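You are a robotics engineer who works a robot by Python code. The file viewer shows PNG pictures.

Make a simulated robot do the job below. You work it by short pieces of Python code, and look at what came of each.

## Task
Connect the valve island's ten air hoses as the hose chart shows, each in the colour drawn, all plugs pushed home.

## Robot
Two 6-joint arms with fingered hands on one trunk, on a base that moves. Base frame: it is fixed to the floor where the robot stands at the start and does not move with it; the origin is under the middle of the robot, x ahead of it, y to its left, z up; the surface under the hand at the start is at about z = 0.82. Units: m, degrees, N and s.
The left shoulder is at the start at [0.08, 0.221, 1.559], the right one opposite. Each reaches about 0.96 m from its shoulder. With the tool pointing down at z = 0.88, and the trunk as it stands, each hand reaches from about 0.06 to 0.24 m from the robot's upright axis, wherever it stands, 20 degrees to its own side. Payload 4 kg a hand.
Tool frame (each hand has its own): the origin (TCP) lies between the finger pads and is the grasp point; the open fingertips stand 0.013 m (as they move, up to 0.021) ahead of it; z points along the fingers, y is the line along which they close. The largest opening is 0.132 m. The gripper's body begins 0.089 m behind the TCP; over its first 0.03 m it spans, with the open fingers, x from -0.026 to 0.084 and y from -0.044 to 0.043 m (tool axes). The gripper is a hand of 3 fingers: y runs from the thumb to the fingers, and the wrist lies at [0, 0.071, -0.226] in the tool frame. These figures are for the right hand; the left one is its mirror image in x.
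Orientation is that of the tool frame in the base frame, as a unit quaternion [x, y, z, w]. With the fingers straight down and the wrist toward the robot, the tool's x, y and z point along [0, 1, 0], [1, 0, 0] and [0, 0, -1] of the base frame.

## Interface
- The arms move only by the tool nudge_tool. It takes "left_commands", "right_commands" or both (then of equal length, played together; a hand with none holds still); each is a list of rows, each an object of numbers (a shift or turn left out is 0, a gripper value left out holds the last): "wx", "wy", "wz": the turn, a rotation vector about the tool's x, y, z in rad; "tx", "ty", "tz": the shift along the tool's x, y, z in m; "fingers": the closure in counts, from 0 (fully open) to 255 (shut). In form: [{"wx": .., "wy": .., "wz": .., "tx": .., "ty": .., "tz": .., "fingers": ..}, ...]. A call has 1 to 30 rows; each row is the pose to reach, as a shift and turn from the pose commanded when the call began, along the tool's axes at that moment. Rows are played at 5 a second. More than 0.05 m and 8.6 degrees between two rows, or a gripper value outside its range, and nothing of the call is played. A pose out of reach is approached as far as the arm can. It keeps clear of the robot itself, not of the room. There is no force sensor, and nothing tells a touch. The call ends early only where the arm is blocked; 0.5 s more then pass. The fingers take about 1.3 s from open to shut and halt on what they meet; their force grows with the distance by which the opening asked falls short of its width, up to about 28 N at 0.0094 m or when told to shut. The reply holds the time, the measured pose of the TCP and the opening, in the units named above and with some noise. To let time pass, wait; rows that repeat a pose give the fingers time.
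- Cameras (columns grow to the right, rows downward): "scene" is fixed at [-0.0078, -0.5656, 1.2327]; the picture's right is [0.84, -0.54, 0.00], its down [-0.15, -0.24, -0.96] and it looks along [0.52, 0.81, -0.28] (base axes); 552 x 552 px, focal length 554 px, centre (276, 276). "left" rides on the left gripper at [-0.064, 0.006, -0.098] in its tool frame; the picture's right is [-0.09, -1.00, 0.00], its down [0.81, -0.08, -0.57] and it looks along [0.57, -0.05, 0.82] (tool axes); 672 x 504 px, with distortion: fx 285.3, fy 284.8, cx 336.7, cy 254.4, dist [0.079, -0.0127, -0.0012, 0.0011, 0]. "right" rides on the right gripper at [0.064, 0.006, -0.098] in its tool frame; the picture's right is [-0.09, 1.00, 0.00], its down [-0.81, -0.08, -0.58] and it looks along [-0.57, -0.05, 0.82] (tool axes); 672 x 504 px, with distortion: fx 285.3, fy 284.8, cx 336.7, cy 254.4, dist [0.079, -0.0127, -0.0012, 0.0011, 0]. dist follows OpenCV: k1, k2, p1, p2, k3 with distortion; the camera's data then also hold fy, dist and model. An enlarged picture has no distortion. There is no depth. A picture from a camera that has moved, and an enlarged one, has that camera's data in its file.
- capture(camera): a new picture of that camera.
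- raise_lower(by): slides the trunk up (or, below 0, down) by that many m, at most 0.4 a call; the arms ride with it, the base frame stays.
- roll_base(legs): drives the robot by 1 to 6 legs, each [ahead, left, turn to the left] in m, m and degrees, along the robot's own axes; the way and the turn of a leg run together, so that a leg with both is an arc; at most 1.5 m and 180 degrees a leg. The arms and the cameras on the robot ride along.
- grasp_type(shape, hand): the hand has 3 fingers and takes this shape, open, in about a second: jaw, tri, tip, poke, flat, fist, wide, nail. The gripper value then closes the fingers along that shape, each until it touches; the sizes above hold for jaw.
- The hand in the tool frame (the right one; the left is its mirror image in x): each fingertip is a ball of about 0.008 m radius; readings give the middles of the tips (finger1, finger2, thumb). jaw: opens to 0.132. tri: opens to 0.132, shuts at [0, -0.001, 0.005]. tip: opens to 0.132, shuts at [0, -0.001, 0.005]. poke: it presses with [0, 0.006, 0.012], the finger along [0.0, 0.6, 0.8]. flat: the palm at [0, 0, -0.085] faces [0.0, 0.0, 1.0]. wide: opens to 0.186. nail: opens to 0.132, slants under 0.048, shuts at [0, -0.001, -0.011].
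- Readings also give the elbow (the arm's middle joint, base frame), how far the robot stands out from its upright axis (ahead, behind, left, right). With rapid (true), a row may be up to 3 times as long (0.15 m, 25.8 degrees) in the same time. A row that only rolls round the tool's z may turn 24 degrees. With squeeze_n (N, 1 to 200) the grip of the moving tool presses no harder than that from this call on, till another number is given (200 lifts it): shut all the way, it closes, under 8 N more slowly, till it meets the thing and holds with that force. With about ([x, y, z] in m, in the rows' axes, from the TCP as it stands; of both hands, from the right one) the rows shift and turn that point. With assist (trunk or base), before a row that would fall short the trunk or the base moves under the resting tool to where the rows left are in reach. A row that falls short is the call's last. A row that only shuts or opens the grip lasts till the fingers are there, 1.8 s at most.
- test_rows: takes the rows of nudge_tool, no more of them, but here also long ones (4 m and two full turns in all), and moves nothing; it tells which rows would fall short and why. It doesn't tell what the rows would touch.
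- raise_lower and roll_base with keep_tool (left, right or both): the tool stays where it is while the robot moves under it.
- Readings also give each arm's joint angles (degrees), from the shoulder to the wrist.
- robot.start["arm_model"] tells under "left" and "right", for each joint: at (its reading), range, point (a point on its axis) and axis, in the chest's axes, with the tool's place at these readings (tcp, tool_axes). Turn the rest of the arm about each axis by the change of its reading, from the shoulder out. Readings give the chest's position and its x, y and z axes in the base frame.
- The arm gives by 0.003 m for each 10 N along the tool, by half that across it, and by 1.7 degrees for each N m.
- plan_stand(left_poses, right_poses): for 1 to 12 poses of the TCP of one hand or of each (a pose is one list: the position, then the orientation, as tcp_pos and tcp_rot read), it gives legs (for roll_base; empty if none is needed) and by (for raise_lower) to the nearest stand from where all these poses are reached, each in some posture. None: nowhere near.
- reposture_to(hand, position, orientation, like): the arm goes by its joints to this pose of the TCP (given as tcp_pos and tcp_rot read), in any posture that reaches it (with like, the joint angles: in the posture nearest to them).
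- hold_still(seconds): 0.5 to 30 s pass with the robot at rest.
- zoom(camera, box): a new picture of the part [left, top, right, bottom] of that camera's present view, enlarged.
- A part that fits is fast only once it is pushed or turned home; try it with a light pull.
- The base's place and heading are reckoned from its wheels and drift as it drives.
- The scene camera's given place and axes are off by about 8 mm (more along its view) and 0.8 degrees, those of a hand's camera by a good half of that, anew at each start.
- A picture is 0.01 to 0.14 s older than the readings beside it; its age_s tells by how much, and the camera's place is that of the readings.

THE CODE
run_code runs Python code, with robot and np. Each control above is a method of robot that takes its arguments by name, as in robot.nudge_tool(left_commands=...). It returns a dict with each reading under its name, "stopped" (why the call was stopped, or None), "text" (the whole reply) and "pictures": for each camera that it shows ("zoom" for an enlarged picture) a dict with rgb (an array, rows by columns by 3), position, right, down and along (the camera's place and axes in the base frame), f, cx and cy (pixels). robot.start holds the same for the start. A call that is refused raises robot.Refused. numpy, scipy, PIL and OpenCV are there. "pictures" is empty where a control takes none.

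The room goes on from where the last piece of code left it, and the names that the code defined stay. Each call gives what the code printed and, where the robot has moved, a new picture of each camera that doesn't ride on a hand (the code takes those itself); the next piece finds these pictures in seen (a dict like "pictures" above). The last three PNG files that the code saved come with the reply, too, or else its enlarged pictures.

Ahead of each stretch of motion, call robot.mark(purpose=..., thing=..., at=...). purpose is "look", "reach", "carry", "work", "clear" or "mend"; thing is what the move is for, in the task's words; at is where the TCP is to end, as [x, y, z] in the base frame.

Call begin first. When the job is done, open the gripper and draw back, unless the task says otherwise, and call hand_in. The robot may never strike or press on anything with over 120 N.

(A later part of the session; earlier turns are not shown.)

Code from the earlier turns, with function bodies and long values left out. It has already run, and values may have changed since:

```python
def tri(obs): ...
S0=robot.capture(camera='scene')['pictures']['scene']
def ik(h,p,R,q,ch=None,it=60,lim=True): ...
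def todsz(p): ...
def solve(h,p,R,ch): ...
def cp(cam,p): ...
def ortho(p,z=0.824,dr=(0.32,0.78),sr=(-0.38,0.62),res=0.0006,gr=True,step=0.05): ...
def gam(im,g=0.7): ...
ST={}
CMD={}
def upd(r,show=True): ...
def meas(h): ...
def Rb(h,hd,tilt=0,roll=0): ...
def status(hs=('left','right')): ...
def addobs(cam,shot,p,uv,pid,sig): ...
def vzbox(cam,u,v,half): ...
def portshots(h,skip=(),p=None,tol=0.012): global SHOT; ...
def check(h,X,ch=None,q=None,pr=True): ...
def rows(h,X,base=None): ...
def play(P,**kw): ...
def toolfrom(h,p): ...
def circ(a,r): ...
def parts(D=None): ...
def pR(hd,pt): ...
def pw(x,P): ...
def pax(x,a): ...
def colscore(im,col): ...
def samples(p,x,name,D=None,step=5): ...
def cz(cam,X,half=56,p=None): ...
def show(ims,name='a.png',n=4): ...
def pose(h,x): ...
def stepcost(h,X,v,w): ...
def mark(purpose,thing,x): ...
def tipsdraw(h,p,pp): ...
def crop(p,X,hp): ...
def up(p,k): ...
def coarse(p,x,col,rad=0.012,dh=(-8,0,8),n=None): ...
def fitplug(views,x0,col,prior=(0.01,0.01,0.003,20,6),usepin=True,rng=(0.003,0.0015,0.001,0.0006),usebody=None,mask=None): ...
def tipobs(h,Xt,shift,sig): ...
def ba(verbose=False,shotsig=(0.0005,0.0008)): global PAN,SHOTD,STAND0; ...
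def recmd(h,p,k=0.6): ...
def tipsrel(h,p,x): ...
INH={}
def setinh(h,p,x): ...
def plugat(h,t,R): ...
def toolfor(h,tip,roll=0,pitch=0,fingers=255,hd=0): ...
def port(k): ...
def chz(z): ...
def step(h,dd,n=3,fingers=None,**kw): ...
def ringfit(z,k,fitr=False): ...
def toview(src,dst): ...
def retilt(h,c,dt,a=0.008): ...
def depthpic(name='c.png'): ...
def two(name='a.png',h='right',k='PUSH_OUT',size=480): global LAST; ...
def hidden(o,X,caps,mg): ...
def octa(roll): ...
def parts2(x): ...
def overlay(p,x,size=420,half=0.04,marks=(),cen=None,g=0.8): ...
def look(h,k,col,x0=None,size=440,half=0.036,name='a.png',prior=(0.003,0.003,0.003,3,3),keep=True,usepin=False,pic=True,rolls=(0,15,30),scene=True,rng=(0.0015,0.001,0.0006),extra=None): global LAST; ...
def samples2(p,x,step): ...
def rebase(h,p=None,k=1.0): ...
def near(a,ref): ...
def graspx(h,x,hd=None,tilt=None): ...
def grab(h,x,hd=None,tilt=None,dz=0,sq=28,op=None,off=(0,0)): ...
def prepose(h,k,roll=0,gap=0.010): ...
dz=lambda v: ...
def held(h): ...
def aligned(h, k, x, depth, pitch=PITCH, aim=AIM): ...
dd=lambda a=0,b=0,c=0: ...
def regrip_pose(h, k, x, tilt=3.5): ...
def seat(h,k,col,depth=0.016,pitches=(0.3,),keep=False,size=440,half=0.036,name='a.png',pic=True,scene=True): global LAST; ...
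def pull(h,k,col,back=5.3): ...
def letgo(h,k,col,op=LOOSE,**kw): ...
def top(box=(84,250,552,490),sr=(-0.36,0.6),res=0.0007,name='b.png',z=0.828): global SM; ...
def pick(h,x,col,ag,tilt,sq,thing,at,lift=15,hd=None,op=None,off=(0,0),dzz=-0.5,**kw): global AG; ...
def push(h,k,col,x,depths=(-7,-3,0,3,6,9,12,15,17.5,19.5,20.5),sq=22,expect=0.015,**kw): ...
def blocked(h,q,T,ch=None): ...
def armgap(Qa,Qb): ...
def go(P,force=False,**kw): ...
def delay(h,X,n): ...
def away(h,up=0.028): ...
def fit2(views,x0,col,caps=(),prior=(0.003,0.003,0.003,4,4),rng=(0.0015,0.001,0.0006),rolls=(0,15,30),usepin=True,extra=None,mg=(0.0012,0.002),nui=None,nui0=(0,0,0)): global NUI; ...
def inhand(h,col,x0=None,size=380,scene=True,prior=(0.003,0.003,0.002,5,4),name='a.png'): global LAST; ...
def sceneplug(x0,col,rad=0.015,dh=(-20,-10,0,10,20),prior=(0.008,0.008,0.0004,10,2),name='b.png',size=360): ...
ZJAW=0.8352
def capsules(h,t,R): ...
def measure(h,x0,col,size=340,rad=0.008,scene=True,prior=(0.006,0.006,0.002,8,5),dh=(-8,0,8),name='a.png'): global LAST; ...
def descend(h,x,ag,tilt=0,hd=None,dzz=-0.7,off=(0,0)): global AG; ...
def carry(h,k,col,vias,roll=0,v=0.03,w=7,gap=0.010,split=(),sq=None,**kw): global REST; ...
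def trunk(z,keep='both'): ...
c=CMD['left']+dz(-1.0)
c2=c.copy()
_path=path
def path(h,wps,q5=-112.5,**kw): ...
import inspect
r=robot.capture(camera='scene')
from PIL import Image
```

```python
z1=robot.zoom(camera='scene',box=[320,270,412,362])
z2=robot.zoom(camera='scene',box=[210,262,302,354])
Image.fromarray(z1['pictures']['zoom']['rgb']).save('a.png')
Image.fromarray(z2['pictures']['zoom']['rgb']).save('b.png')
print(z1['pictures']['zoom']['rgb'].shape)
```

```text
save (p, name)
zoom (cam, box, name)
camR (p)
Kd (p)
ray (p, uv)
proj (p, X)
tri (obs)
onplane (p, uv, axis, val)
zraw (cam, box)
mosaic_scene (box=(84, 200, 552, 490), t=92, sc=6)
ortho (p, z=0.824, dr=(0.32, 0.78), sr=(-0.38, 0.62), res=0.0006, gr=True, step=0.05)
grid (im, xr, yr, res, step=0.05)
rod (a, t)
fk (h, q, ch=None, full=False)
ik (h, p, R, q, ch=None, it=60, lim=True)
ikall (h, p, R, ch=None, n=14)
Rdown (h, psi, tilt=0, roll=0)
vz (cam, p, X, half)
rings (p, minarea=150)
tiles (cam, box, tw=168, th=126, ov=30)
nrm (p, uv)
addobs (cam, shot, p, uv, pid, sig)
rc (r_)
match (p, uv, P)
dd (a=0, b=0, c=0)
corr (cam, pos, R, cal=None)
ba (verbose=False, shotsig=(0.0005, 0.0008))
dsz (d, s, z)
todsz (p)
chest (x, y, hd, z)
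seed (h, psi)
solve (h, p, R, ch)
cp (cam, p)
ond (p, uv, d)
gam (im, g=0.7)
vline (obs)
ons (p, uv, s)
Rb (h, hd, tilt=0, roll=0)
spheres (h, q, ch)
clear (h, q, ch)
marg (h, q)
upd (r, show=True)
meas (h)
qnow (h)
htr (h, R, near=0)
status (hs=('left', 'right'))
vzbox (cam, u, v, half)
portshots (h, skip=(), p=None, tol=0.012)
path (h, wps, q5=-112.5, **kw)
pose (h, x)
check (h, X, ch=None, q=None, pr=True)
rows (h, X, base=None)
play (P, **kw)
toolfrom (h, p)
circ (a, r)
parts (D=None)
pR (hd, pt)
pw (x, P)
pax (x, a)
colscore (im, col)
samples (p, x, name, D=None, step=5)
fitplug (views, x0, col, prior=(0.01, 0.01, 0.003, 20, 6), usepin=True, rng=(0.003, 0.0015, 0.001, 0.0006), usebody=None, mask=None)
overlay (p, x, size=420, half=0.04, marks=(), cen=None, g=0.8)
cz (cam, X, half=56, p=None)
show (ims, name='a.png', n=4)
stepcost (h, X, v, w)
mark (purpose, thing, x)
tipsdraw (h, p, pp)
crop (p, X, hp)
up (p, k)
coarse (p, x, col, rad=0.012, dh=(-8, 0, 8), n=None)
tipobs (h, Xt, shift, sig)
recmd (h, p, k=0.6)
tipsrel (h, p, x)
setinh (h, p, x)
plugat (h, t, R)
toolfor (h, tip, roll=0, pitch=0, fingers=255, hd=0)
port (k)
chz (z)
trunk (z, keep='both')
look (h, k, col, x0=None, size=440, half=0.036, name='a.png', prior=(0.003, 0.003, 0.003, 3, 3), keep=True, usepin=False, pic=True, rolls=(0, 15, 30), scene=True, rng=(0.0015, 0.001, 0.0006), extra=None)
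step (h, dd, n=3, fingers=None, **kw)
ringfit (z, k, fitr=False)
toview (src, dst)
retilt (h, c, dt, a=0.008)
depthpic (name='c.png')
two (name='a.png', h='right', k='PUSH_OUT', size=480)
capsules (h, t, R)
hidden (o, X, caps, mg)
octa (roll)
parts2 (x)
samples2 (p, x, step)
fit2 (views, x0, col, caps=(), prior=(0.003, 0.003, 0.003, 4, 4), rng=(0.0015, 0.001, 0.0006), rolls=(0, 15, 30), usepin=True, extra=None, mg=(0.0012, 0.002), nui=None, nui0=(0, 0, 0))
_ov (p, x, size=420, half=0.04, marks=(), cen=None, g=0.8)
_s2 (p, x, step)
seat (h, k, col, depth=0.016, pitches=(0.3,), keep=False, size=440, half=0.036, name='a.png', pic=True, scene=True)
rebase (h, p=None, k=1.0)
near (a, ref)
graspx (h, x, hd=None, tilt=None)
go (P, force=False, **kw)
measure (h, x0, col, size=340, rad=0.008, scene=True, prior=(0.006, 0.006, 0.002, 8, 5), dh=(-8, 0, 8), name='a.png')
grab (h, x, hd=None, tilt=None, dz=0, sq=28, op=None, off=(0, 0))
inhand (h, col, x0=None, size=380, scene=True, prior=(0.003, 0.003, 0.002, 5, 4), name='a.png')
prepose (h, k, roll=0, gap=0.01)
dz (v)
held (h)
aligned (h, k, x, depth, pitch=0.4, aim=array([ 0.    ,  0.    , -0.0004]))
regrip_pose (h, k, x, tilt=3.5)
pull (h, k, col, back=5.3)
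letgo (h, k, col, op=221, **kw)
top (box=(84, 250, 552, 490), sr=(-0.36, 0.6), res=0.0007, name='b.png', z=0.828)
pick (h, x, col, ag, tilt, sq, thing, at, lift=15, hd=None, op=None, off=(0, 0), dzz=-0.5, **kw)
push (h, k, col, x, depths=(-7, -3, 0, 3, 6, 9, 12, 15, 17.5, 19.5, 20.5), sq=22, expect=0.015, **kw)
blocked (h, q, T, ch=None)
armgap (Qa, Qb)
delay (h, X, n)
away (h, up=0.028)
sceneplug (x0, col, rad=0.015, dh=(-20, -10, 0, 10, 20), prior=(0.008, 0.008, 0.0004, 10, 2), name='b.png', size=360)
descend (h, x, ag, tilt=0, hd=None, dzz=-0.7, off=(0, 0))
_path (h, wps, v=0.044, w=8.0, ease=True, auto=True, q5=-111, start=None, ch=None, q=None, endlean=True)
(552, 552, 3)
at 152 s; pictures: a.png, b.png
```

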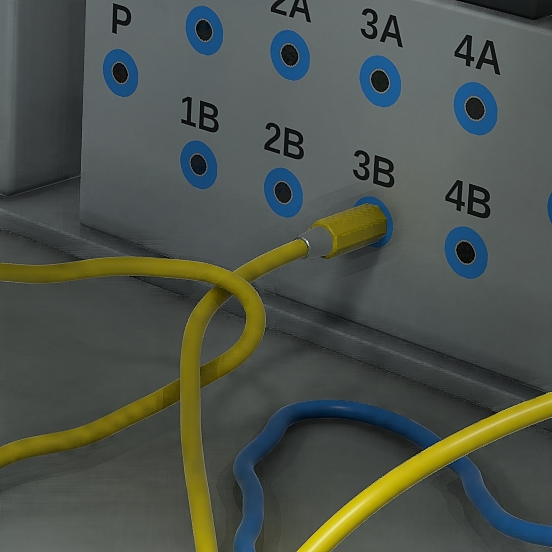

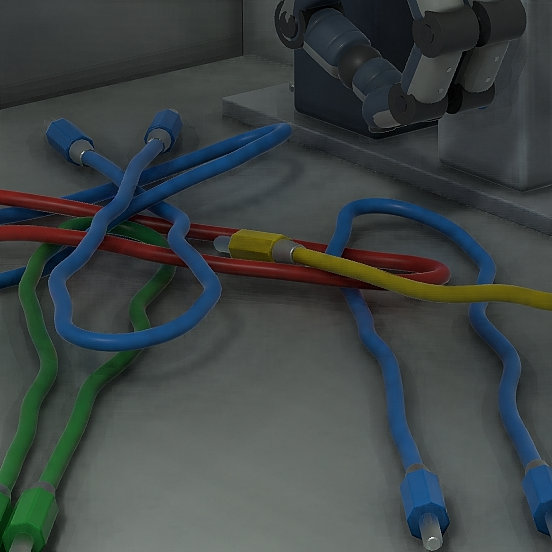

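```python
print(INH, ST['left_fingertips'], ST['left_gripper_width'])
a=INH['left']; 
for aa in (0.017,0.029,0.041): print(aa,((a[0]-aa*a[1])*1000).round(1))
t,R=meas('left')
p=robot.capture(camera='left')['pictures']['left']
z=cz('left',t+R@[0,0,-0.011],half=70,p=p)
zs=cz('scene',t+R@[0,0,-0.011],half=46,p=S0)
show([np.array(Image.fromarray(gam(z['rgb'],0.6)).resize((700,700))),np.array(Image.fromarray(gam(zs['rgb'],0.6)).resize((700,700)))],'a.png')
Image.fromarray(gam(p['rgb'],0.7)).save('b.png')
```

```text
{'right': (array([-0.0373,  0.0008,  0.0055]), array([-0.9984,  0.0271,  0.0491])), 'left': (array([ 0.029 , -0.0019, -0.0105]), array([ 0.9999, -0.0068, -0.0117]))} [[-0.0121, 0.003, -0.0121], [0.0122, 0.0032, -0.0124], [0.0005, -0.005, -0.014]] 0.0
0.017 [ 12.   -1.8 -10.3]
0.029 [ -0.   -1.7 -10.2]
0.041 [-12.   -1.6 -10. ]
at 154 s; pictures: a.png, b.png
```

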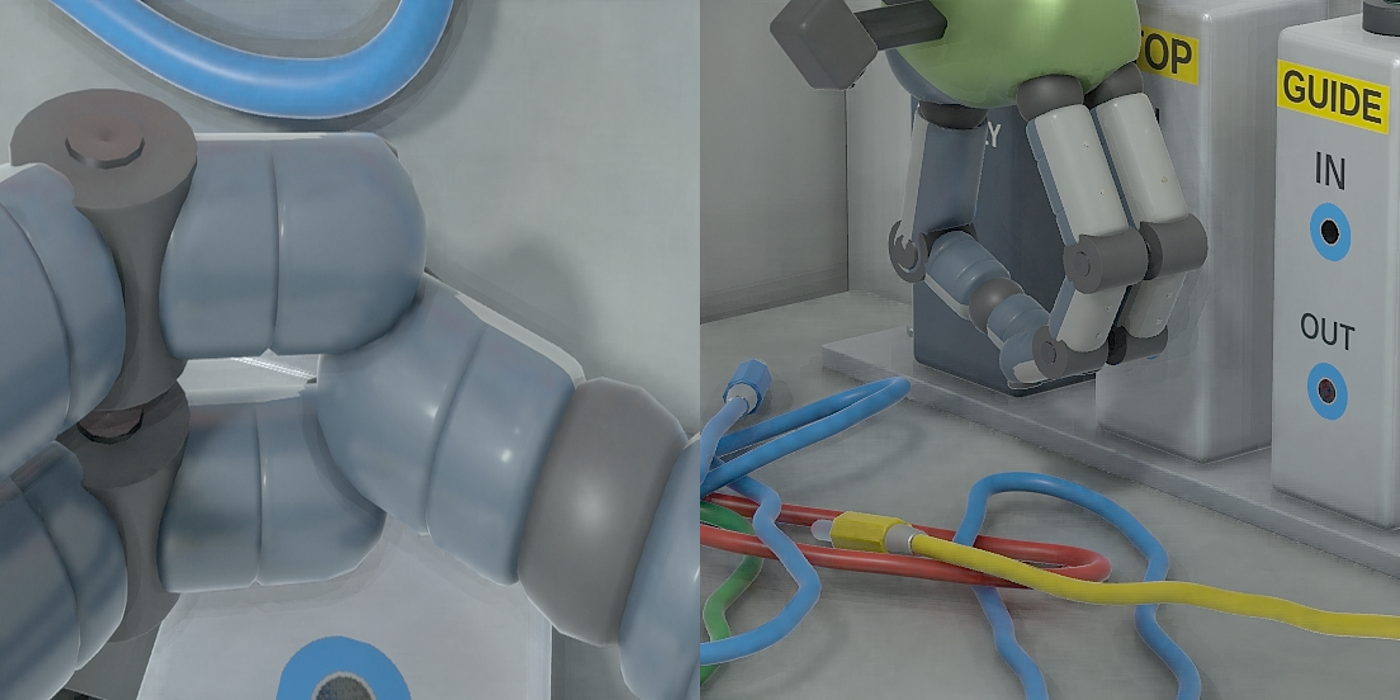

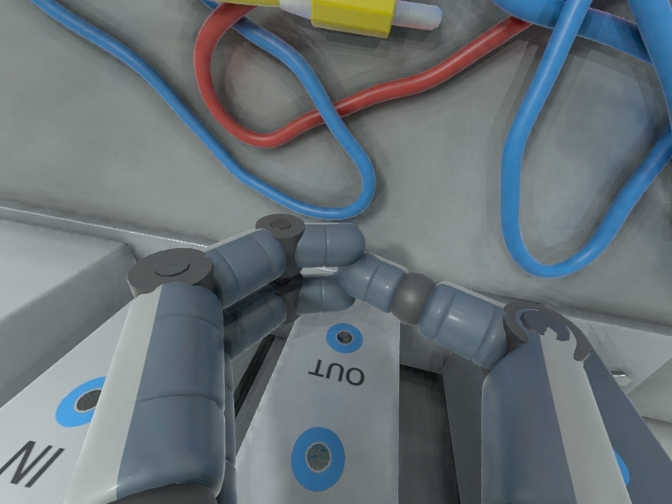

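```python
pl=cp('left',p); ps=cp('scene',S0)
tip=tri([(pl,(441,15)),(ps,(210+214/6,262+244/6))]); print(tip)
bc=tri([(pl,(352,14)),(ps,(210+258/6,262+245/6))]); print(bc)
```

```text
(array([0.5585, 0.466 , 0.8252]), [np.float64(0.0003738410923031782), np.float64(0.000373841092303187)])
(array([0.5633, 0.4387, 0.8321]), [np.float64(0.0016633026334076685), np.float64(0.0016633026334077097)])
at 154 s; pictures: none, as the robot has not moved
```

```python
a_=todsz(tip[0]); b_=todsz(bc[0]); print(a_,b_)
d_=a_-b_; x0=np.r_[a_,np.degrees(np.arctan2(d_[1],d_[0])),-8]; print(x0)
x=measure('left',x0,'Y',size=600,prior=(0.004,0.004,0.003,8,8))
o=ortho(pl,z=0.828,dr=(0.55,0.72),sr=(0.22,0.5),res=0.0003)
Image.fromarray(o).save('b.png') if isinstance(o,np.ndarray) else print(type(o))
```

```text
[0.6181 0.3834 0.8252] [0.619  0.3557 0.8321]
[ 0.6181  0.3834  0.8252 91.8561 -8.    ]
lp28/58 lb6/51 sp15/16 sb32/60 sf12/21 sh7/10 sd [0.5 0.6 0.3 0.4 0.3] shift [-0.8  0.4  0.2] 
 plug [  0.6199   0.3836   0.8254  87.991  -10.0643  33.9805] centre z 0.8305
at 157 s; pictures: a.png, b.png
```

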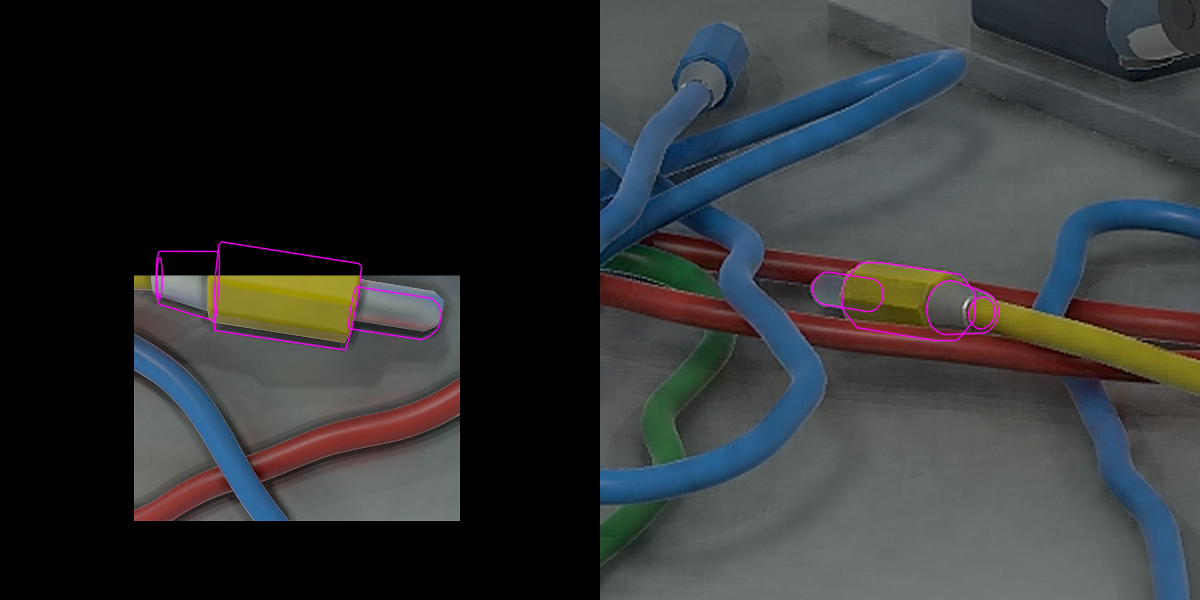

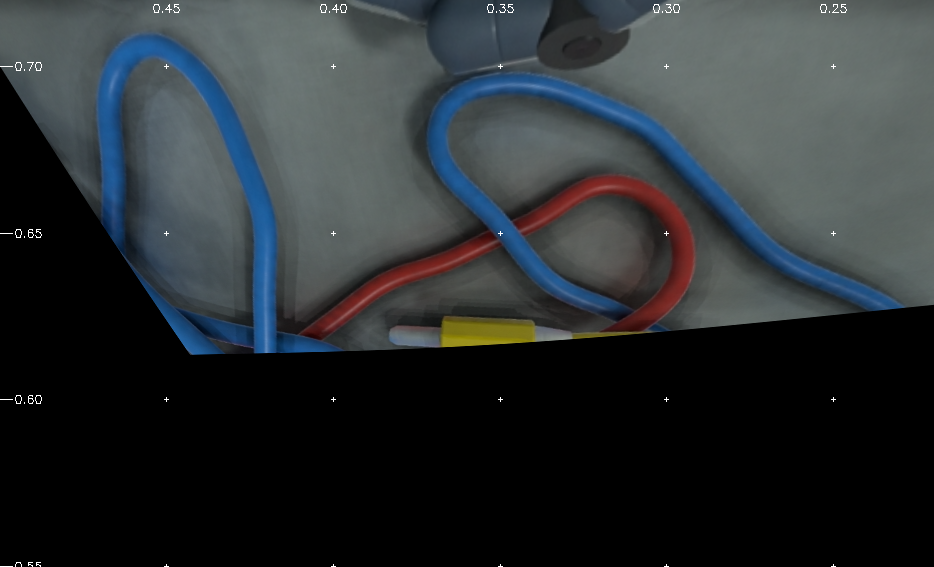

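```python
xY=x.copy(); ZG=ZJAW; AG=0.0373
G=graspx('left',xY,88,-4); H=G+dz(42); H[6]=255
print(G)
X=path('left',[CMD['left']+np.array([-0.03,-0.004,0.012,15,-1,6,0,0]),H],v=0.03,w=8)
print(X.round(3)); b,Q=check('left',X)
X2=path('left',[G],start=H,q=Q[-1]); print(X2[-1]); check('left',X2,q=Q[-1])
```

```text
[  0.6186   0.3469   0.8352  88.      -4.       0.     208.       0.    ]
[[  0.688   0.363   0.86    2.546  -0.399 -10.529 255.      0.   ]
 [  0.672   0.361   0.867   9.447  -0.88   -7.411 255.      0.   ]
 [  0.662   0.36    0.87   16.794  -1.297  -5.631 255.      0.   ]
 [  0.654   0.358   0.871  24.288  -1.68   -4.512 255.      0.   ]
 [  0.647   0.356   0.873  31.804  -2.049  -3.511 255.      0.   ]
 [  0.64    0.355   0.874  39.338  -2.401  -2.632 255.      0.008]
 [  0.634   0.353   0.875  46.875  -2.73   -1.878 255.      0.919]
 [  0.63    0.352   0.876  53.638  -3.004  -1.309 255.      4.882]
 [  0.626   0.351   0.876  59.99   -3.241  -0.869 255.      9.513]
 [  0.623   0.35    0.877  66.503  -3.46   -0.511 255.     13.793]
 [  0.621   0.349   0.877  73.487  -3.668  -0.233 255.     17.038]
 [  0.619   0.348   0.877  80.835  -3.853  -0.057 255.     19.006]
 [  0.619   0.347   0.877  85.733  -3.957  -0.006 255.     19.458]
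 [  0.619   0.347   0.877  88.     -4.     -0.    255.     19.523]]
left 14 rows; unreachable [] margin 2@13 clear 0.033@0 q end [   5.   22.   70.    0. -113.   -8.] max dq 8.0
[  0.6186   0.3469   0.8352  88.      -4.       0.     208.      14.4484]
left 2 rows; unreachable [] margin 1@0 clear 0.065@0 q end [   4.   27.   55.   -0. -108.   -8.] max dq 7.0
at 157 s; pictures: none, as the robot has not moved
```

```python
def needlean(h,x,ch,q=None):
    x=np.array(x,float); q=solve(h,*pose(h,x),ch) if q is None else q
    if isinstance(q,tuple): q=q[0]
    for l in np.arange(0,60,1.):
        x[7]=l; qq,e=ik(h,*pose(h,x),q,ch,it=40,lim=False)
        if e<1e-3 and qq[4]>=-113.5: return l,qq.round(0)
    return None,e
print([ (j['range']) for j in robot.start['arm_model']['left']['joints']] if 'joints' in robot.start['arm_model']['left'] else robot.start['arm_model']['left'])
for z in (1.473,1.5,1.53,1.56,1.59,1.62):
    print(z,needlean('left',G,chz(z),Q[-1]),needlean('left',H,chz(z),Q[-1]))
```

```text
{'at': [0.0, 14.78, 0.0, 84.11, 0.0, -110.12, 0.0], 'range': [[-107.0, 107.0], [-66.0, 124.0], [0.0, 0.0], [2.0, 147.0], [-164.0, 164.0], [-115.0, 115.0], [-172.0, 172.0]], 'point': [[0.0747, 0.22, 0.1041], [0.075, 0.2201, 0.0005], [0.1041, 0.2201, -0.1082], [0.2085, 0.2202, -0.352], [0.3226, 0.2202, -0.3722], [0.5522, 0.2202, -0.3355], [0.5388, 0.2203, -0.4042]], 'axis': [[-0.0032, -0.0005, 1.0], [0.0, -1.0, -0.0005], [0.0, 0.0, 0.0], [0.0, -1.0, -0.0005], [-0.9875, 0.0001, -0.1577], [0.0, -1.0, -0.0005], [0.1916, -0.0005, 0.9815]], 'slides': [False, False, False, False, False, False, False], 'tcp': [0.5996, 0.2204, -0.5672], 'tool_axes': [[0.0, 1.0, 0.0005], [0.875, -0.0003, 0.4841], [0.4841, 0.0005, -0.875]]}
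1.473 (np.float64(1.0), array([   4.,   49.,   12.,   -1., -101.,   -7.])) (np.float64(19.0), array([   5.,   22.,   70.,    0., -113.,   -8.]))
1.5 (np.float64(5.0), array([  4.,  46.,  15.,  -1., -96.,  -8.])) (np.float64(0.0), array([   4.,   44.,   25.,   -1., -109.,   -7.]))
1.53 (np.float64(11.0), array([  4.,  40.,  21.,  -0., -90.,  -8.])) (np.float64(4.0), array([   4.,   43.,   22.,   -1., -102.,   -8.]))
1.56 (np.float64(17.0), array([  5.,  37.,  21.,   0., -81.,  -8.])) (np.float64(8.0), array([  4.,  44.,  15.,  -0., -92.,  -8.]))
1.59 (np.float64(24.0), array([  5.,  36.,  15.,   1., -68.,  -9.])) (np.float64(14.0), array([  4.,  41.,  17.,  -0., -83.,  -8.]))
1.62 (np.float64(35.0), array([  5.,  33.,  12.,   2., -51., -10.])) (np.float64(21.0), array([  5.,  37.,  18.,   0., -74.,  -9.]))
at 157 s; pictures: none, as the robot has not moved
```

```python
q0=np.array([4.,44,25,-1,-109,-7])
for zt in (1.473,1.483):
  print('trunk',zt)
  for hd in (88,75,60,45,30):
    out=[]
    for z_ in (0.8345,0.845,0.855,0.865,0.875):
        y=G.copy(); y[3]=hd; y[2]=z_; l,q=needlean('left',y,chz(zt),q0); out.append((l,q[2] if l is not None else None,q[4] if l is not None else None))
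    print(hd,[tuple(float(v) for v in o) if o[0] is not None else None for o in out])
print(ST.keys())
```

```text
trunk 1.473
88 [(1.0, 14.0, -102.0), (0.0, 19.0, -106.0), (0.0, 28.0, -111.0), (15.0, 63.0, -113.0), (18.0, 68.0, -113.0)]
75 [(1.0, 11.0, -99.0), (0.0, 19.0, -105.0), (0.0, 28.0, -110.0), (13.0, 60.0, -113.0), (17.0, 67.0, -113.0)]
60 [(1.0, 21.0, -102.0), (0.0, 25.0, -105.0), (0.0, 31.0, -109.0), (0.0, 36.0, -112.0), (11.0, 60.0, -113.0)]
45 [(0.0, 26.0, -100.0), (0.0, 32.0, -104.0), (0.0, 37.0, -107.0), (0.0, 41.0, -109.0), (0.0, 44.0, -111.0)]
30 [(0.0, 35.0, -98.0), (0.0, 40.0, -101.0), (0.0, 43.0, -103.0), (0.0, 46.0, -105.0), (0.0, 49.0, -107.0)]
trunk 1.483
88 [(3.0, 19.0, -102.0), (1.0, 12.0, -100.0), (0.0, 19.0, -106.0), (0.0, 28.0, -111.0), (15.0, 63.0, -113.0)]
75 [(3.0, 19.0, -101.0), (1.0, 14.0, -101.0), (0.0, 19.0, -105.0), (0.0, 28.0, -110.0), (13.0, 60.0, -113.0)]
60 [(2.0, 16.0, -97.0), (1.0, 22.0, -102.0), (0.0, 25.0, -105.0), (0.0, 31.0, -109.0), (0.0, 36.0, -112.0)]
45 [(1.0, 22.0, -97.0), (0.0, 26.0, -100.0), (0.0, 32.0, -104.0), (0.0, 37.0, -107.0), (0.0, 41.0, -109.0)]
30 [(0.0, 30.0, -95.0), (0.0, 35.0, -98.0), (0.0, 40.0, -101.0), (0.0, 43.0, -103.0), (0.0, 46.0, -105.0)]
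dict_keys(['stopped', 'clock', 'left_tcp_pos', 'left_tcp_rot', 'left_gripper_width', 'left_shape', 'left_fingertips', 'left_joint angles', 'left_elbow', 'right_tcp_pos', 'right_tcp_rot', 'right_gripper_width', 'right_shape', 'right_fingertips', 'right_joint angles', 'right_elbow', 'trunk travel left (down, up)', 'robot x, y, heading', 'stands out', 'chest position', 'chest axes', 'arm_model', "left joints allow a turn about the tool's z of", "right joints allow a turn about the tool's z of"])
at 157 s; pictures: none, as the robot has not moved
```

```python
H=G.copy(); H[2]=0.871; H[3]=50; H[4]=-3; H[6]=255
mark('mend','yellow hose plug',G)
X=path('left',[CMD['left']+np.array([-0.03,-0.004,0.010,12,-1,6,0,0]),H],v=0.03,w=8); print(X[:,7].max())
go({'left':X})
upd(robot.grasp_type(shape='jaw',hand='left')); CMD['left'][6]=0
x=measure('left',xY,'Y',size=600,prior=(0.004,0.004,0.003,8,8))
pl=cp('left',LAST['p'])
Image.fromarray(ortho(pl,z=0.828,dr=(0.56,0.68),sr=(0.26,0.44),res=0.0002,step=0.01)).save('b.png')
```

```text
0.0
left 9 rows; unreachable [] margin 3@8 clear 0.033@0 q end [  -1.   37.   42.  -24. -112.  -43.] max dq 8.0
lp27/27 lb76/79 lf15/19 lh10/10 sp15/17 sb32/61 sf13/22 sh6/10 sd [0.5 0.7 0.3 0.2 0.3] shift [ 0.4 -1.2 -1.6] 
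 plug [ 0.6185  0.382   0.8261 87.877  -9.9484 16.576 ] centre z 0.8311
at 160 s; pictures: scene, a.png, b.png
```

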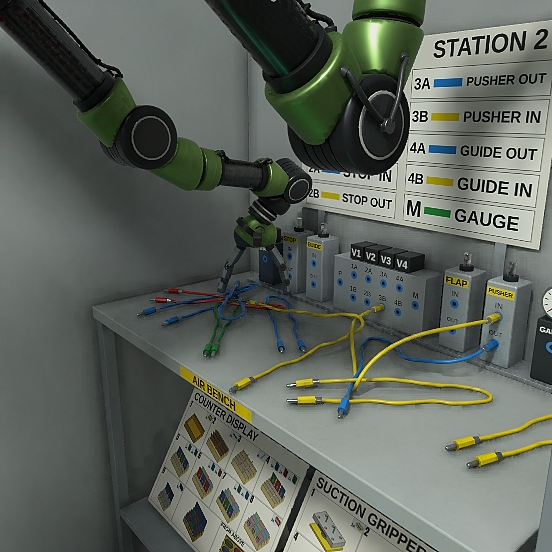

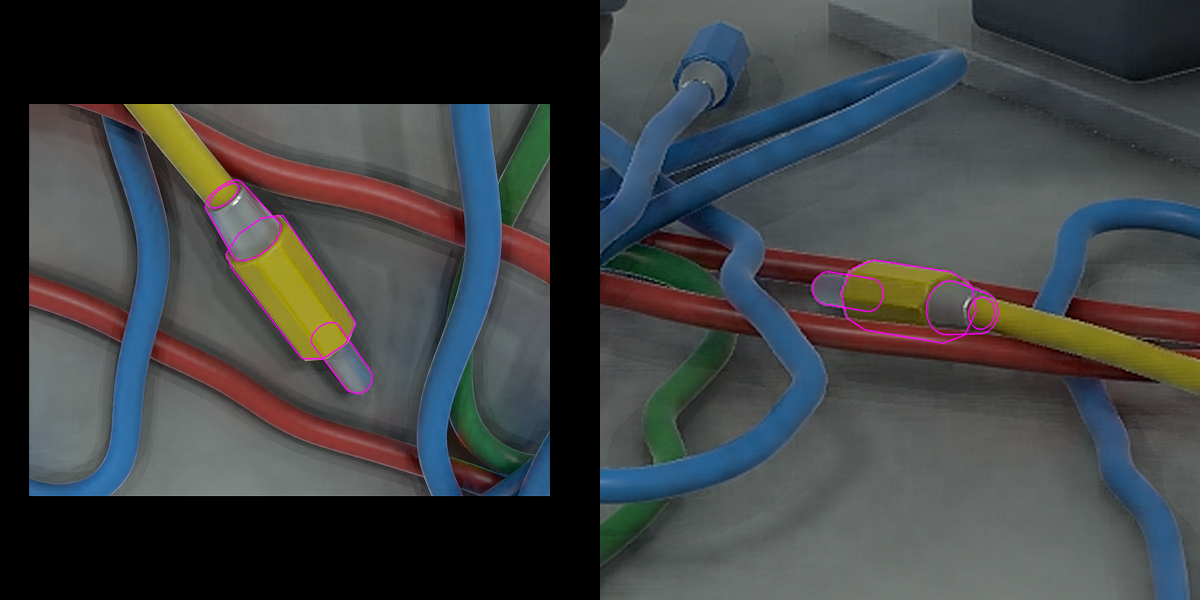

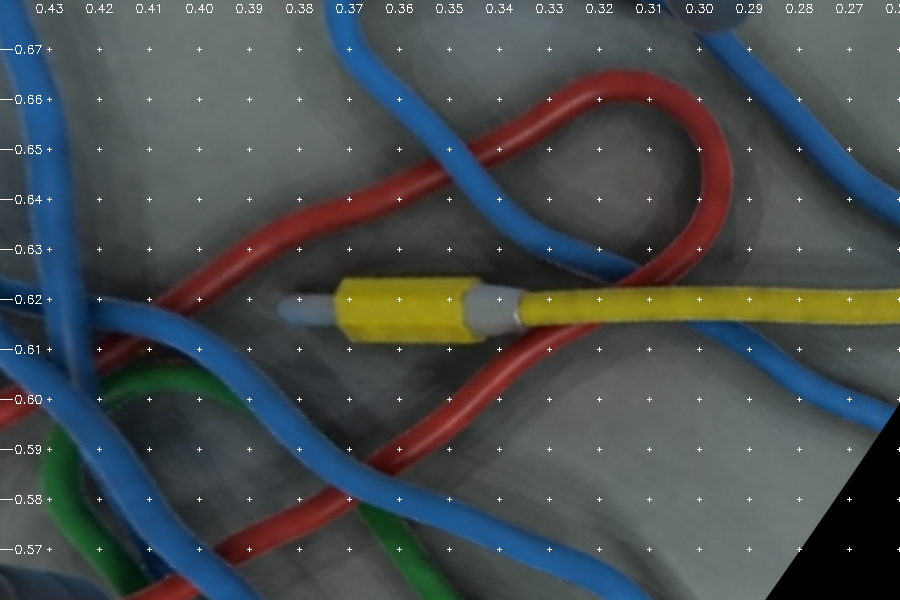

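```python
def gpose(h,x,ag,hd,tilt,lean=0,dzz=0,op=221,roll=0,off=(0,0),corr=True):
    y=np.array([0,0,0,hd,tilt,roll,op,lean],float); R=pose(h,y)[1]
    y[:3]=pax(x,ag)+[off[0]/1000,off[1]/1000,dzz/1000]-todsz(R@[0,0,0.0050])
    if corr: y[:3]+=CORR[h]
    return y
CORR={'left':np.zeros(3),'right':np.zeros(3)}
def setcorr(h):
    CORR[h]=CMD[h][:3]-todsz(LAST['t']); print('corr',(CORR[h]*1000).round(1),'meas-vis',((todsz(meas(h)[0])-todsz(LAST['t']))*1000).round(1))
setcorr('left'); xY=x.copy()
W0=gpose('left',xY,0.021,72,-6,3,22,op=200)
W1=gpose('left',xY,0.021,86,-8,9,13)
W2=gpose('left',xY,0.022,87,-8,12,5.5)
W3=gpose('left',xY,0.0373,88,-8,10,3.2)
W4=gpose('left',xY,0.0373,88,-8,2.5,0.6)
X=np.vstack([path('left',[W0,W1],v=0.02,w=7,auto=False),path('left',[W2,W3,W4],v=0.008,w=4,auto=False,start=W1,ease=False)])
print(X.round(4)); b,Q=check('left',X); print(Q.round(0))
```

```text
corr [-1.2  0.4  1.4] meas-vis [-1.3  0.5 -0.3]
[[  0.6183   0.3489   0.8699  51.9064  -3.2536   0.      25.1685   0.0338]
 [  0.6178   0.3535   0.8674  56.4238  -3.8594   0.      81.0986   0.3273]
 [  0.6172   0.358    0.8643  61.738   -4.5811   0.     137.0287   1.0147]
 [  0.6167   0.3614   0.8605  68.1133  -5.4588   0.     184.5027   2.1809]
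 [  0.6163   0.3622   0.8566  74.4677  -6.3465   0.     205.7662   3.6643]
 [  0.616    0.3623   0.8527  80.5171  -7.2073   0.     216.9776   6.126 ]
 [  0.6158   0.3624   0.8502  84.2857  -7.751    0.     220.5293   8.0665]
 [  0.6158   0.3624   0.8491  86.      -8.       0.     221.       9.    ]
 [  0.6155   0.3613   0.8417  87.0124  -8.       0.     221.      11.9887]
 [  0.6152   0.3538   0.8419  87.6543  -8.       0.     221.      11.4272]
 [  0.6151   0.3464   0.8421  87.9984  -8.       0.     221.      10.0553]
 [  0.6153   0.3463   0.841   88.      -8.       0.     221.       6.2776]
 [  0.6157   0.3463   0.8395  88.      -8.       0.     221.       2.5   ]]
left 13 rows; unreachable [] margin 2@5 clear 0.039@2 q end [   6.   41.   29.    1. -108.  -11.] max dq 12.0
[[  -0.   38.   41.  -23. -112.  -41.]
 [   1.   38.   39.  -20. -112.  -38.]
 [   2.   39.   38.  -17. -112.  -33.]
 [   4.   39.   38.  -13. -112.  -28.]
 [   5.   38.   39.   -9. -113.  -23.]
 [   6.   35.   43.   -4. -113.  -19.]
 [   7.   33.   47.   -2. -112.  -16.]
 [   7.   32.   48.   -0. -112.  -14.]
 [   7.   29.   52.    1. -110.  -14.]
 [   7.   30.   51.    1. -110.  -12.]
 [   6.   31.   49.    2. -111.  -11.]
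 [   6.   35.   41.    2. -111.  -11.]
 [   6.   41.   29.    1. -108.  -11.]]
at 160 s; pictures: none, as the robot has not moved
```

```python
X[:,6]=np.minimum(221,50*(np.arange(len(X))+1))
go({'left':X},squeeze_n=16)
x=inhand('left','Y',xY,size=600); print(x.round(4),ST['left_gripper_width'],ST['left_fingertips'])
```

```text
left 13 rows; unreachable [] margin 2@5 clear 0.039@2 q end [   6.   41.   29.    1. -108.  -11.] max dq 12.0
lp11/22 lb15/65 sb7/32 sd [0.6 0.8 0.9 0.4 1.4] shift [ 0.1 -0.5 -0.9]
in hand: tip [38.2  1.9  9.3] dir [1.    0.014 0.025]
tips [[49.5, -15.0, 3.6], [25.8, -14.8, 4.4], [38.5, 21.5, 2.8]] roll 38.0
[ 0.6203  0.3835  0.8246 86.8924 -9.3543 38.3637] 0.0172 [[-0.0115, 0.0163, 0.0051], [0.0123, 0.0165, 0.0049], [0.0001, -0.02, 0.0045]]
at 164 s; pictures: scene, a.png
```

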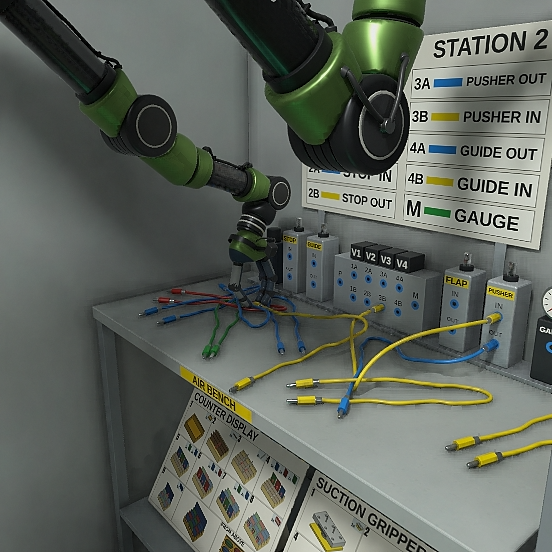

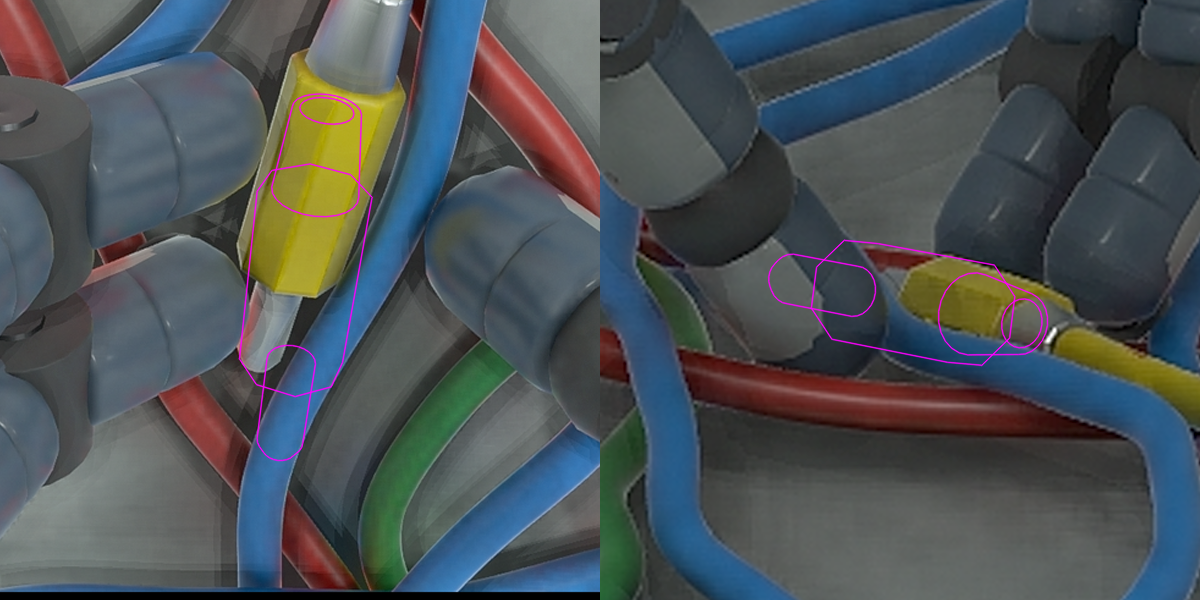

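```python
Image.fromarray(gam(LAST['p']['rgb'],0.75)).resize((1008,756),Image.LANCZOS).save('a.png')
z2=robot.zoom(camera='scene',box=[205,255,297,347]); Image.fromarray(gam(z2['pictures']['zoom']['rgb'],0.75)).resize((828,828),Image.LANCZOS).save('b.png')
```

```text
at 164 s; pictures: a.png, b.png
```

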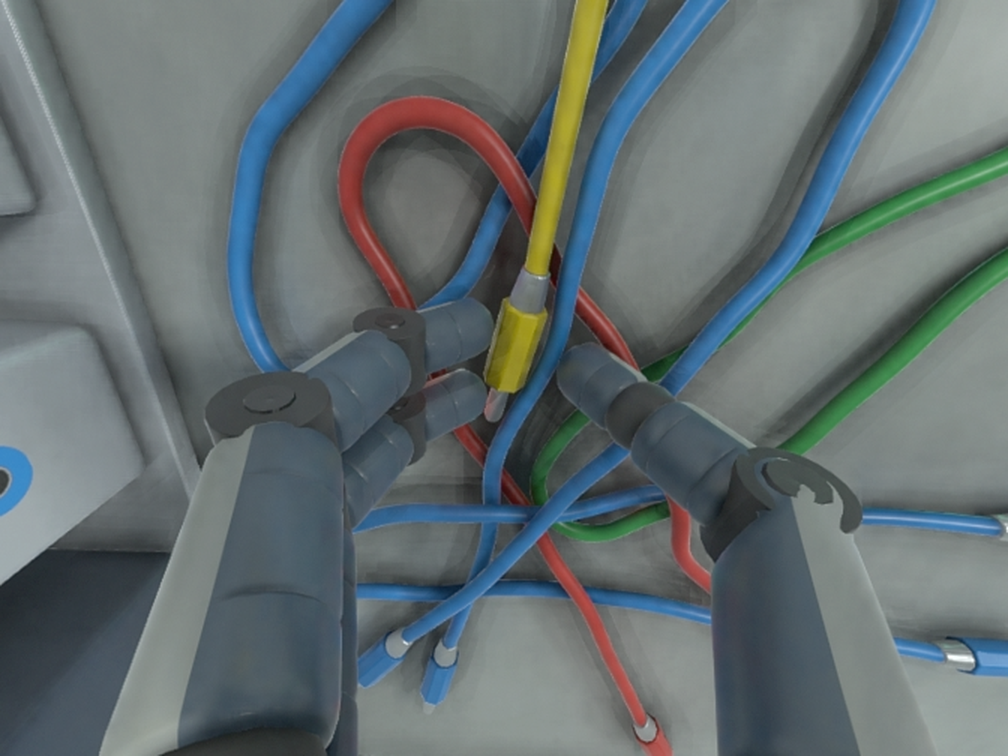

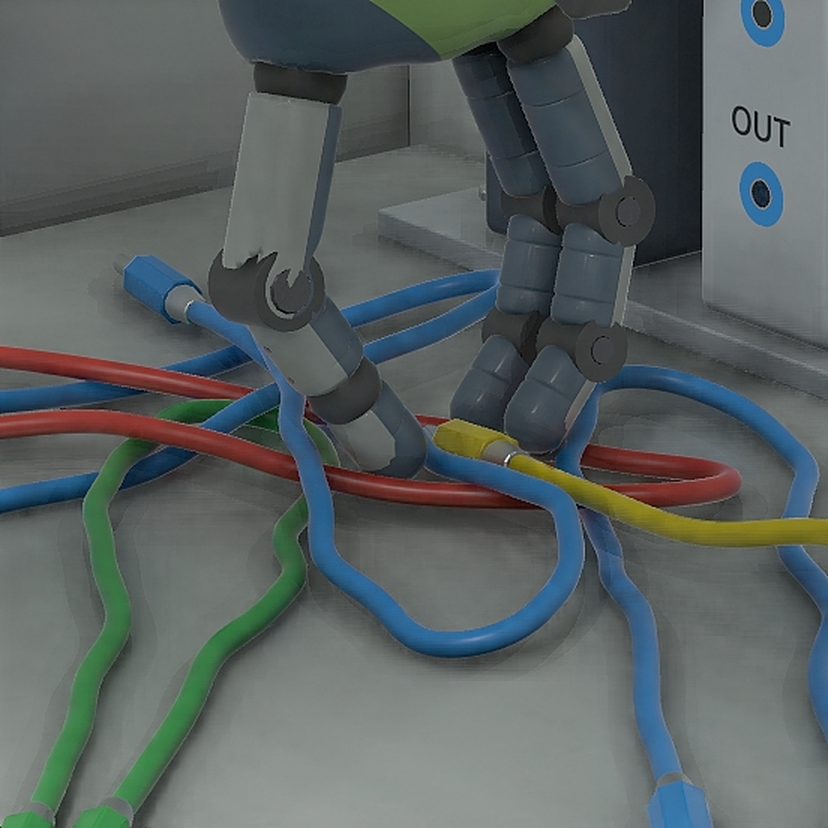

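```python
c=CMD['left'].copy(); U=c.copy(); U[0]-=0.001; U[1]-=0.010; U[2]=0.859; U[3]=80; U[7]=0
U1=c.copy(); U1[2]=0.849; U1[0]-=0.002; U1[7]=1; U1[3]=86
mark('mend','yellow hose plug',U)
X=path('left',[U1,U],v=0.012,auto=False); go({'left':X})
x0=xY.copy(); x0[1]-=0.012; x0[2]+=0.003
x=measure('left',x0,'Y',size=600,rad=0.012,prior=(0.008,0.008,0.004,8,8))
pl=cp('left',LAST['p'])
Image.fromarray(ortho(pl,z=0.832,dr=(0.56,0.68),sr=(0.26,0.44),res=0.0002,step=0.01)).save('b.png')
```

```text
left 4 rows; unreachable [] margin 2@3 clear 0.033@3 q end [   4.   43.   29.   -3. -113.  -17.] max dq 3.0
lp27/27 lb34/59 lf14/15 lh9/9 sp4/13 sb21/57 sf10/24 sh4/10 sd [0.5 0.7 0.3 0.2 0.3] shift [ 0.7 -0.5 -1.4] 
 plug [ 0.6227  0.3681  0.8272 80.9134 -9.0955 34.4074] centre z 0.8317
at 166 s; pictures: scene, a.png, b.png
```

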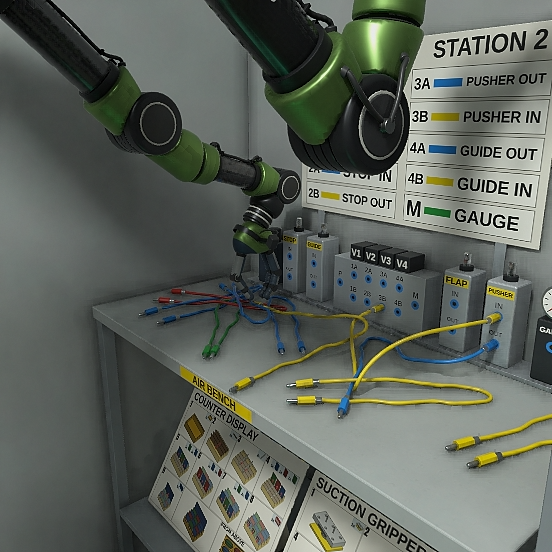

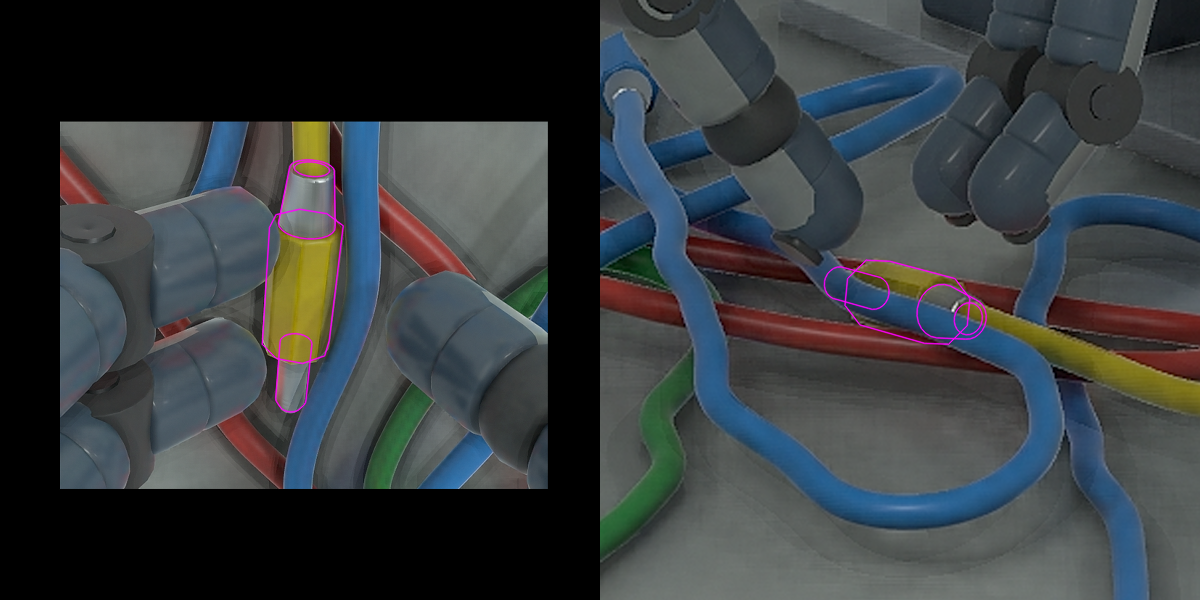

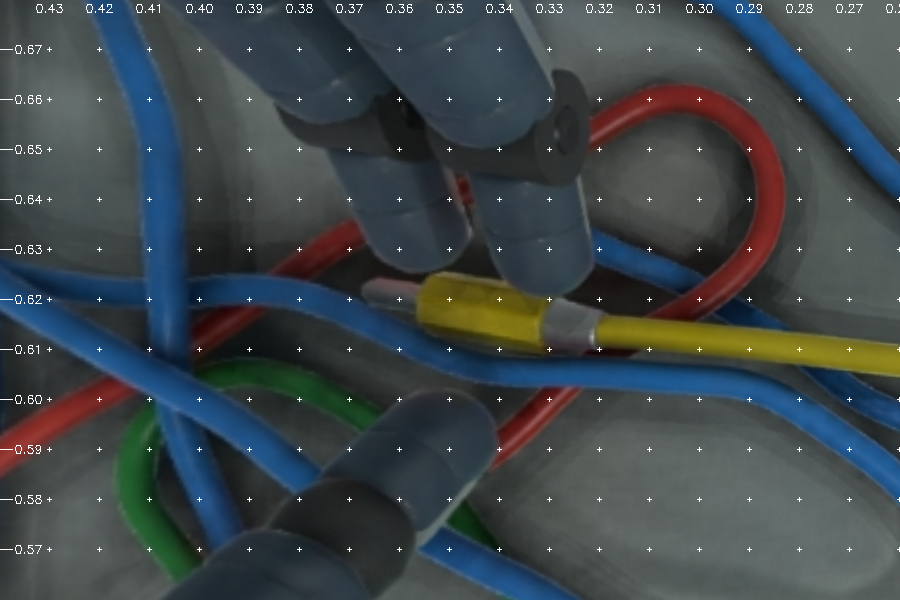

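```python
setcorr('left'); xY=x.copy()
def tpose(h,x,a,lat,z,hd,tilt,lean,op=221,tip=(0,-0.020,0.0045)):
    y=np.array([0,0,0,hd,tilt,0,op,lean],float); R=pose(h,y)[1]; g=pax(x,a); ps=np.radians(x[3]+(90 if h=='left' else -90))
    y[:3]=np.array([g[0]+lat*np.cos(ps),g[1]+lat*np.sin(ps),z])-todsz(R@np.array(tip))+CORR[h]; return y
T0=tpose('left',xY,0.027,0.0055,0.851,79,-8,2); T1=tpose('left',xY,0.027,0.006,0.8448,79,-8,4); T2=tpose('left',xY,0.027,0.014,0.8405,79,-8,9); T3=tpose('left',xY,0.027,0.028,0.839,79,-8,13)
X=np.array([T0,T1,0.5*(T1+T2),T2,0.5*(T2+T3),T3]); print(X.round(4)); b,Q=check('left',X); print(Q.round(0))
```

```text
corr [-0.6 -0.4  1. ] meas-vis [-0.4  0.9 -0.3]
[[  0.632    0.3391   0.8571  79.      -8.       0.     221.       2.    ]
 [  0.6313   0.3392   0.8516  79.      -8.       0.     221.       4.    ]
 [  0.6271   0.3398   0.8503  79.      -8.       0.     221.       6.5   ]
 [  0.6228   0.3404   0.849   79.      -8.       0.     221.       9.    ]
 [  0.6156   0.3415   0.8489  79.      -8.       0.     221.      11.    ]
 [  0.6084   0.3426   0.8488  79.      -8.       0.     221.      13.    ]]
left 6 rows; unreachable [] margin 3@5 clear 0.023@0 q end [   4.   27.   58.   -3. -112.  -19.] max dq 11.0
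[[   4.   49.   16.   -3. -104.  -17.]
 [   4.   44.   27.   -3. -107.  -17.]
 [   4.   38.   38.   -3. -110.  -18.]
 [   4.   34.   46.   -3. -111.  -18.]
 [   4.   30.   52.   -3. -112.  -18.]
 [   4.   27.   58.   -3. -112.  -19.]]
at 166 s; pictures: none, as the robot has not moved
```

```python
go({'left':X})
x=measure('left',xY,'Y',size=600,rad=0.008,prior=(0.008,0.008,0.004,8,8))
pl=cp('left',LAST['p'])
Image.fromarray(ortho(pl,z=0.832,dr=(0.56,0.68),sr=(0.26,0.44),res=0.0002,step=0.01)).save('b.png')
```

```text
left 6 rows; unreachable [] margin 3@5 clear 0.023@0 q end [   4.   27.   58.   -3. -112.  -19.] max dq 11.0
lp6/25 lb9/58 sb14/32 sh0/10 sd [0.8 1.  0.7 0.5 1. ] shift [ 0.3 -0.5  0.5] 
 plug [ 0.6156  0.3712  0.8274 74.9706 -9.8438 10.1593] centre z 0.8323
at 168 s; pictures: scene, a.png, b.png
```

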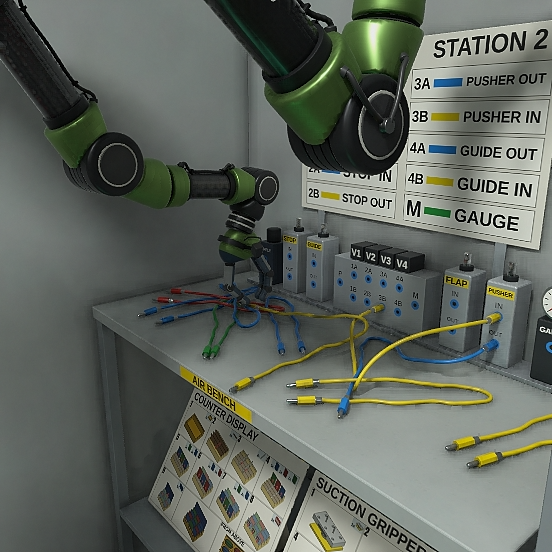

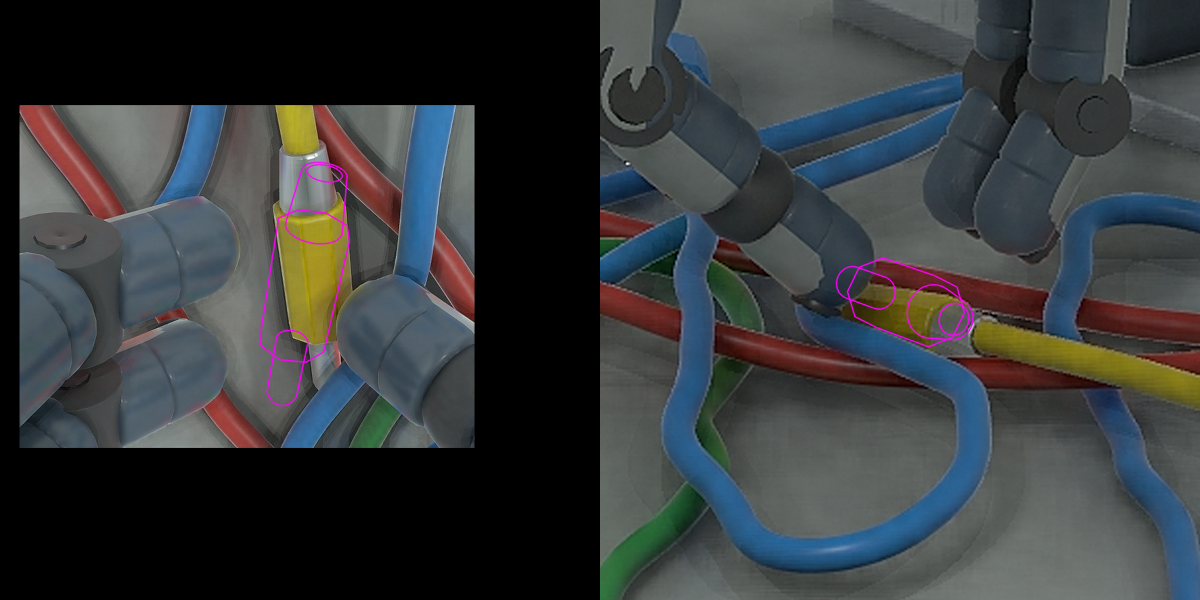

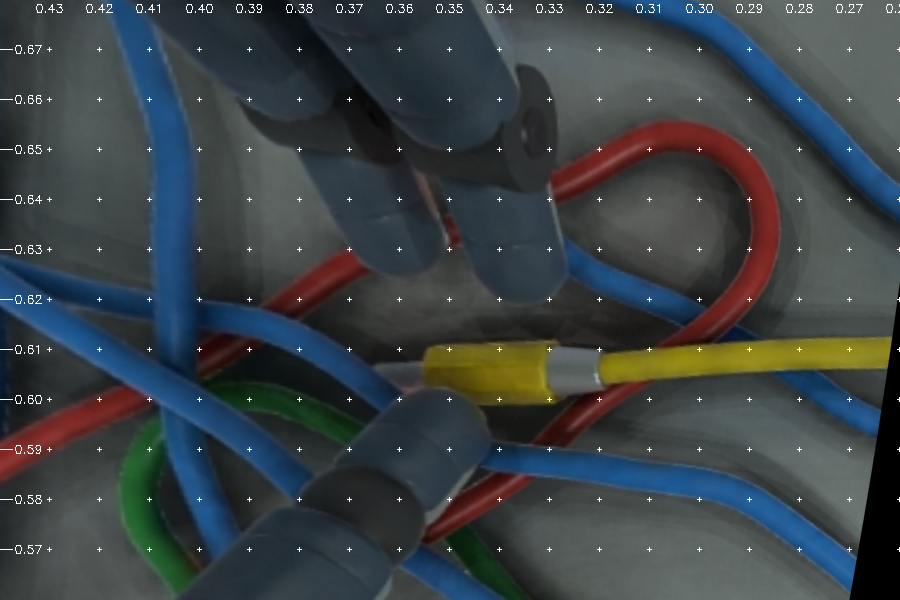

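```python
x=measure('left',[0.6055,0.366,0.826,92,-8],'Y',size=600,rad=0.003,prior=(0.004,0.004,0.003,5,5),dh=(-3,0,3))
t,R=LAST['t'],LAST['R']
print([todsz(t+R@np.array(f)).round(4) for f in ST['left_fingertips']]); setcorr('left')
```

```text
lp11/19 lb50/57 lf18/18 lh3/9 sp2/7 sb10/46 sf14/21 sh2/9 sd [0.6 0.7 0.4 0.3 0.5] shift [ 0.8 -0.8  0.4] 
 plug [ 0.6062  0.3693  0.8256 90.698  -7.6122  8.1393] centre z 0.8295
[array([0.624 , 0.3286, 0.8499]), array([0.6297, 0.3512, 0.8486]), array([0.5947, 0.3463, 0.8425])]
corr [-1.4 -1.  -1.5] meas-vis [-0.1 -0.   0.5]
at 168 s; pictures: a.png
```

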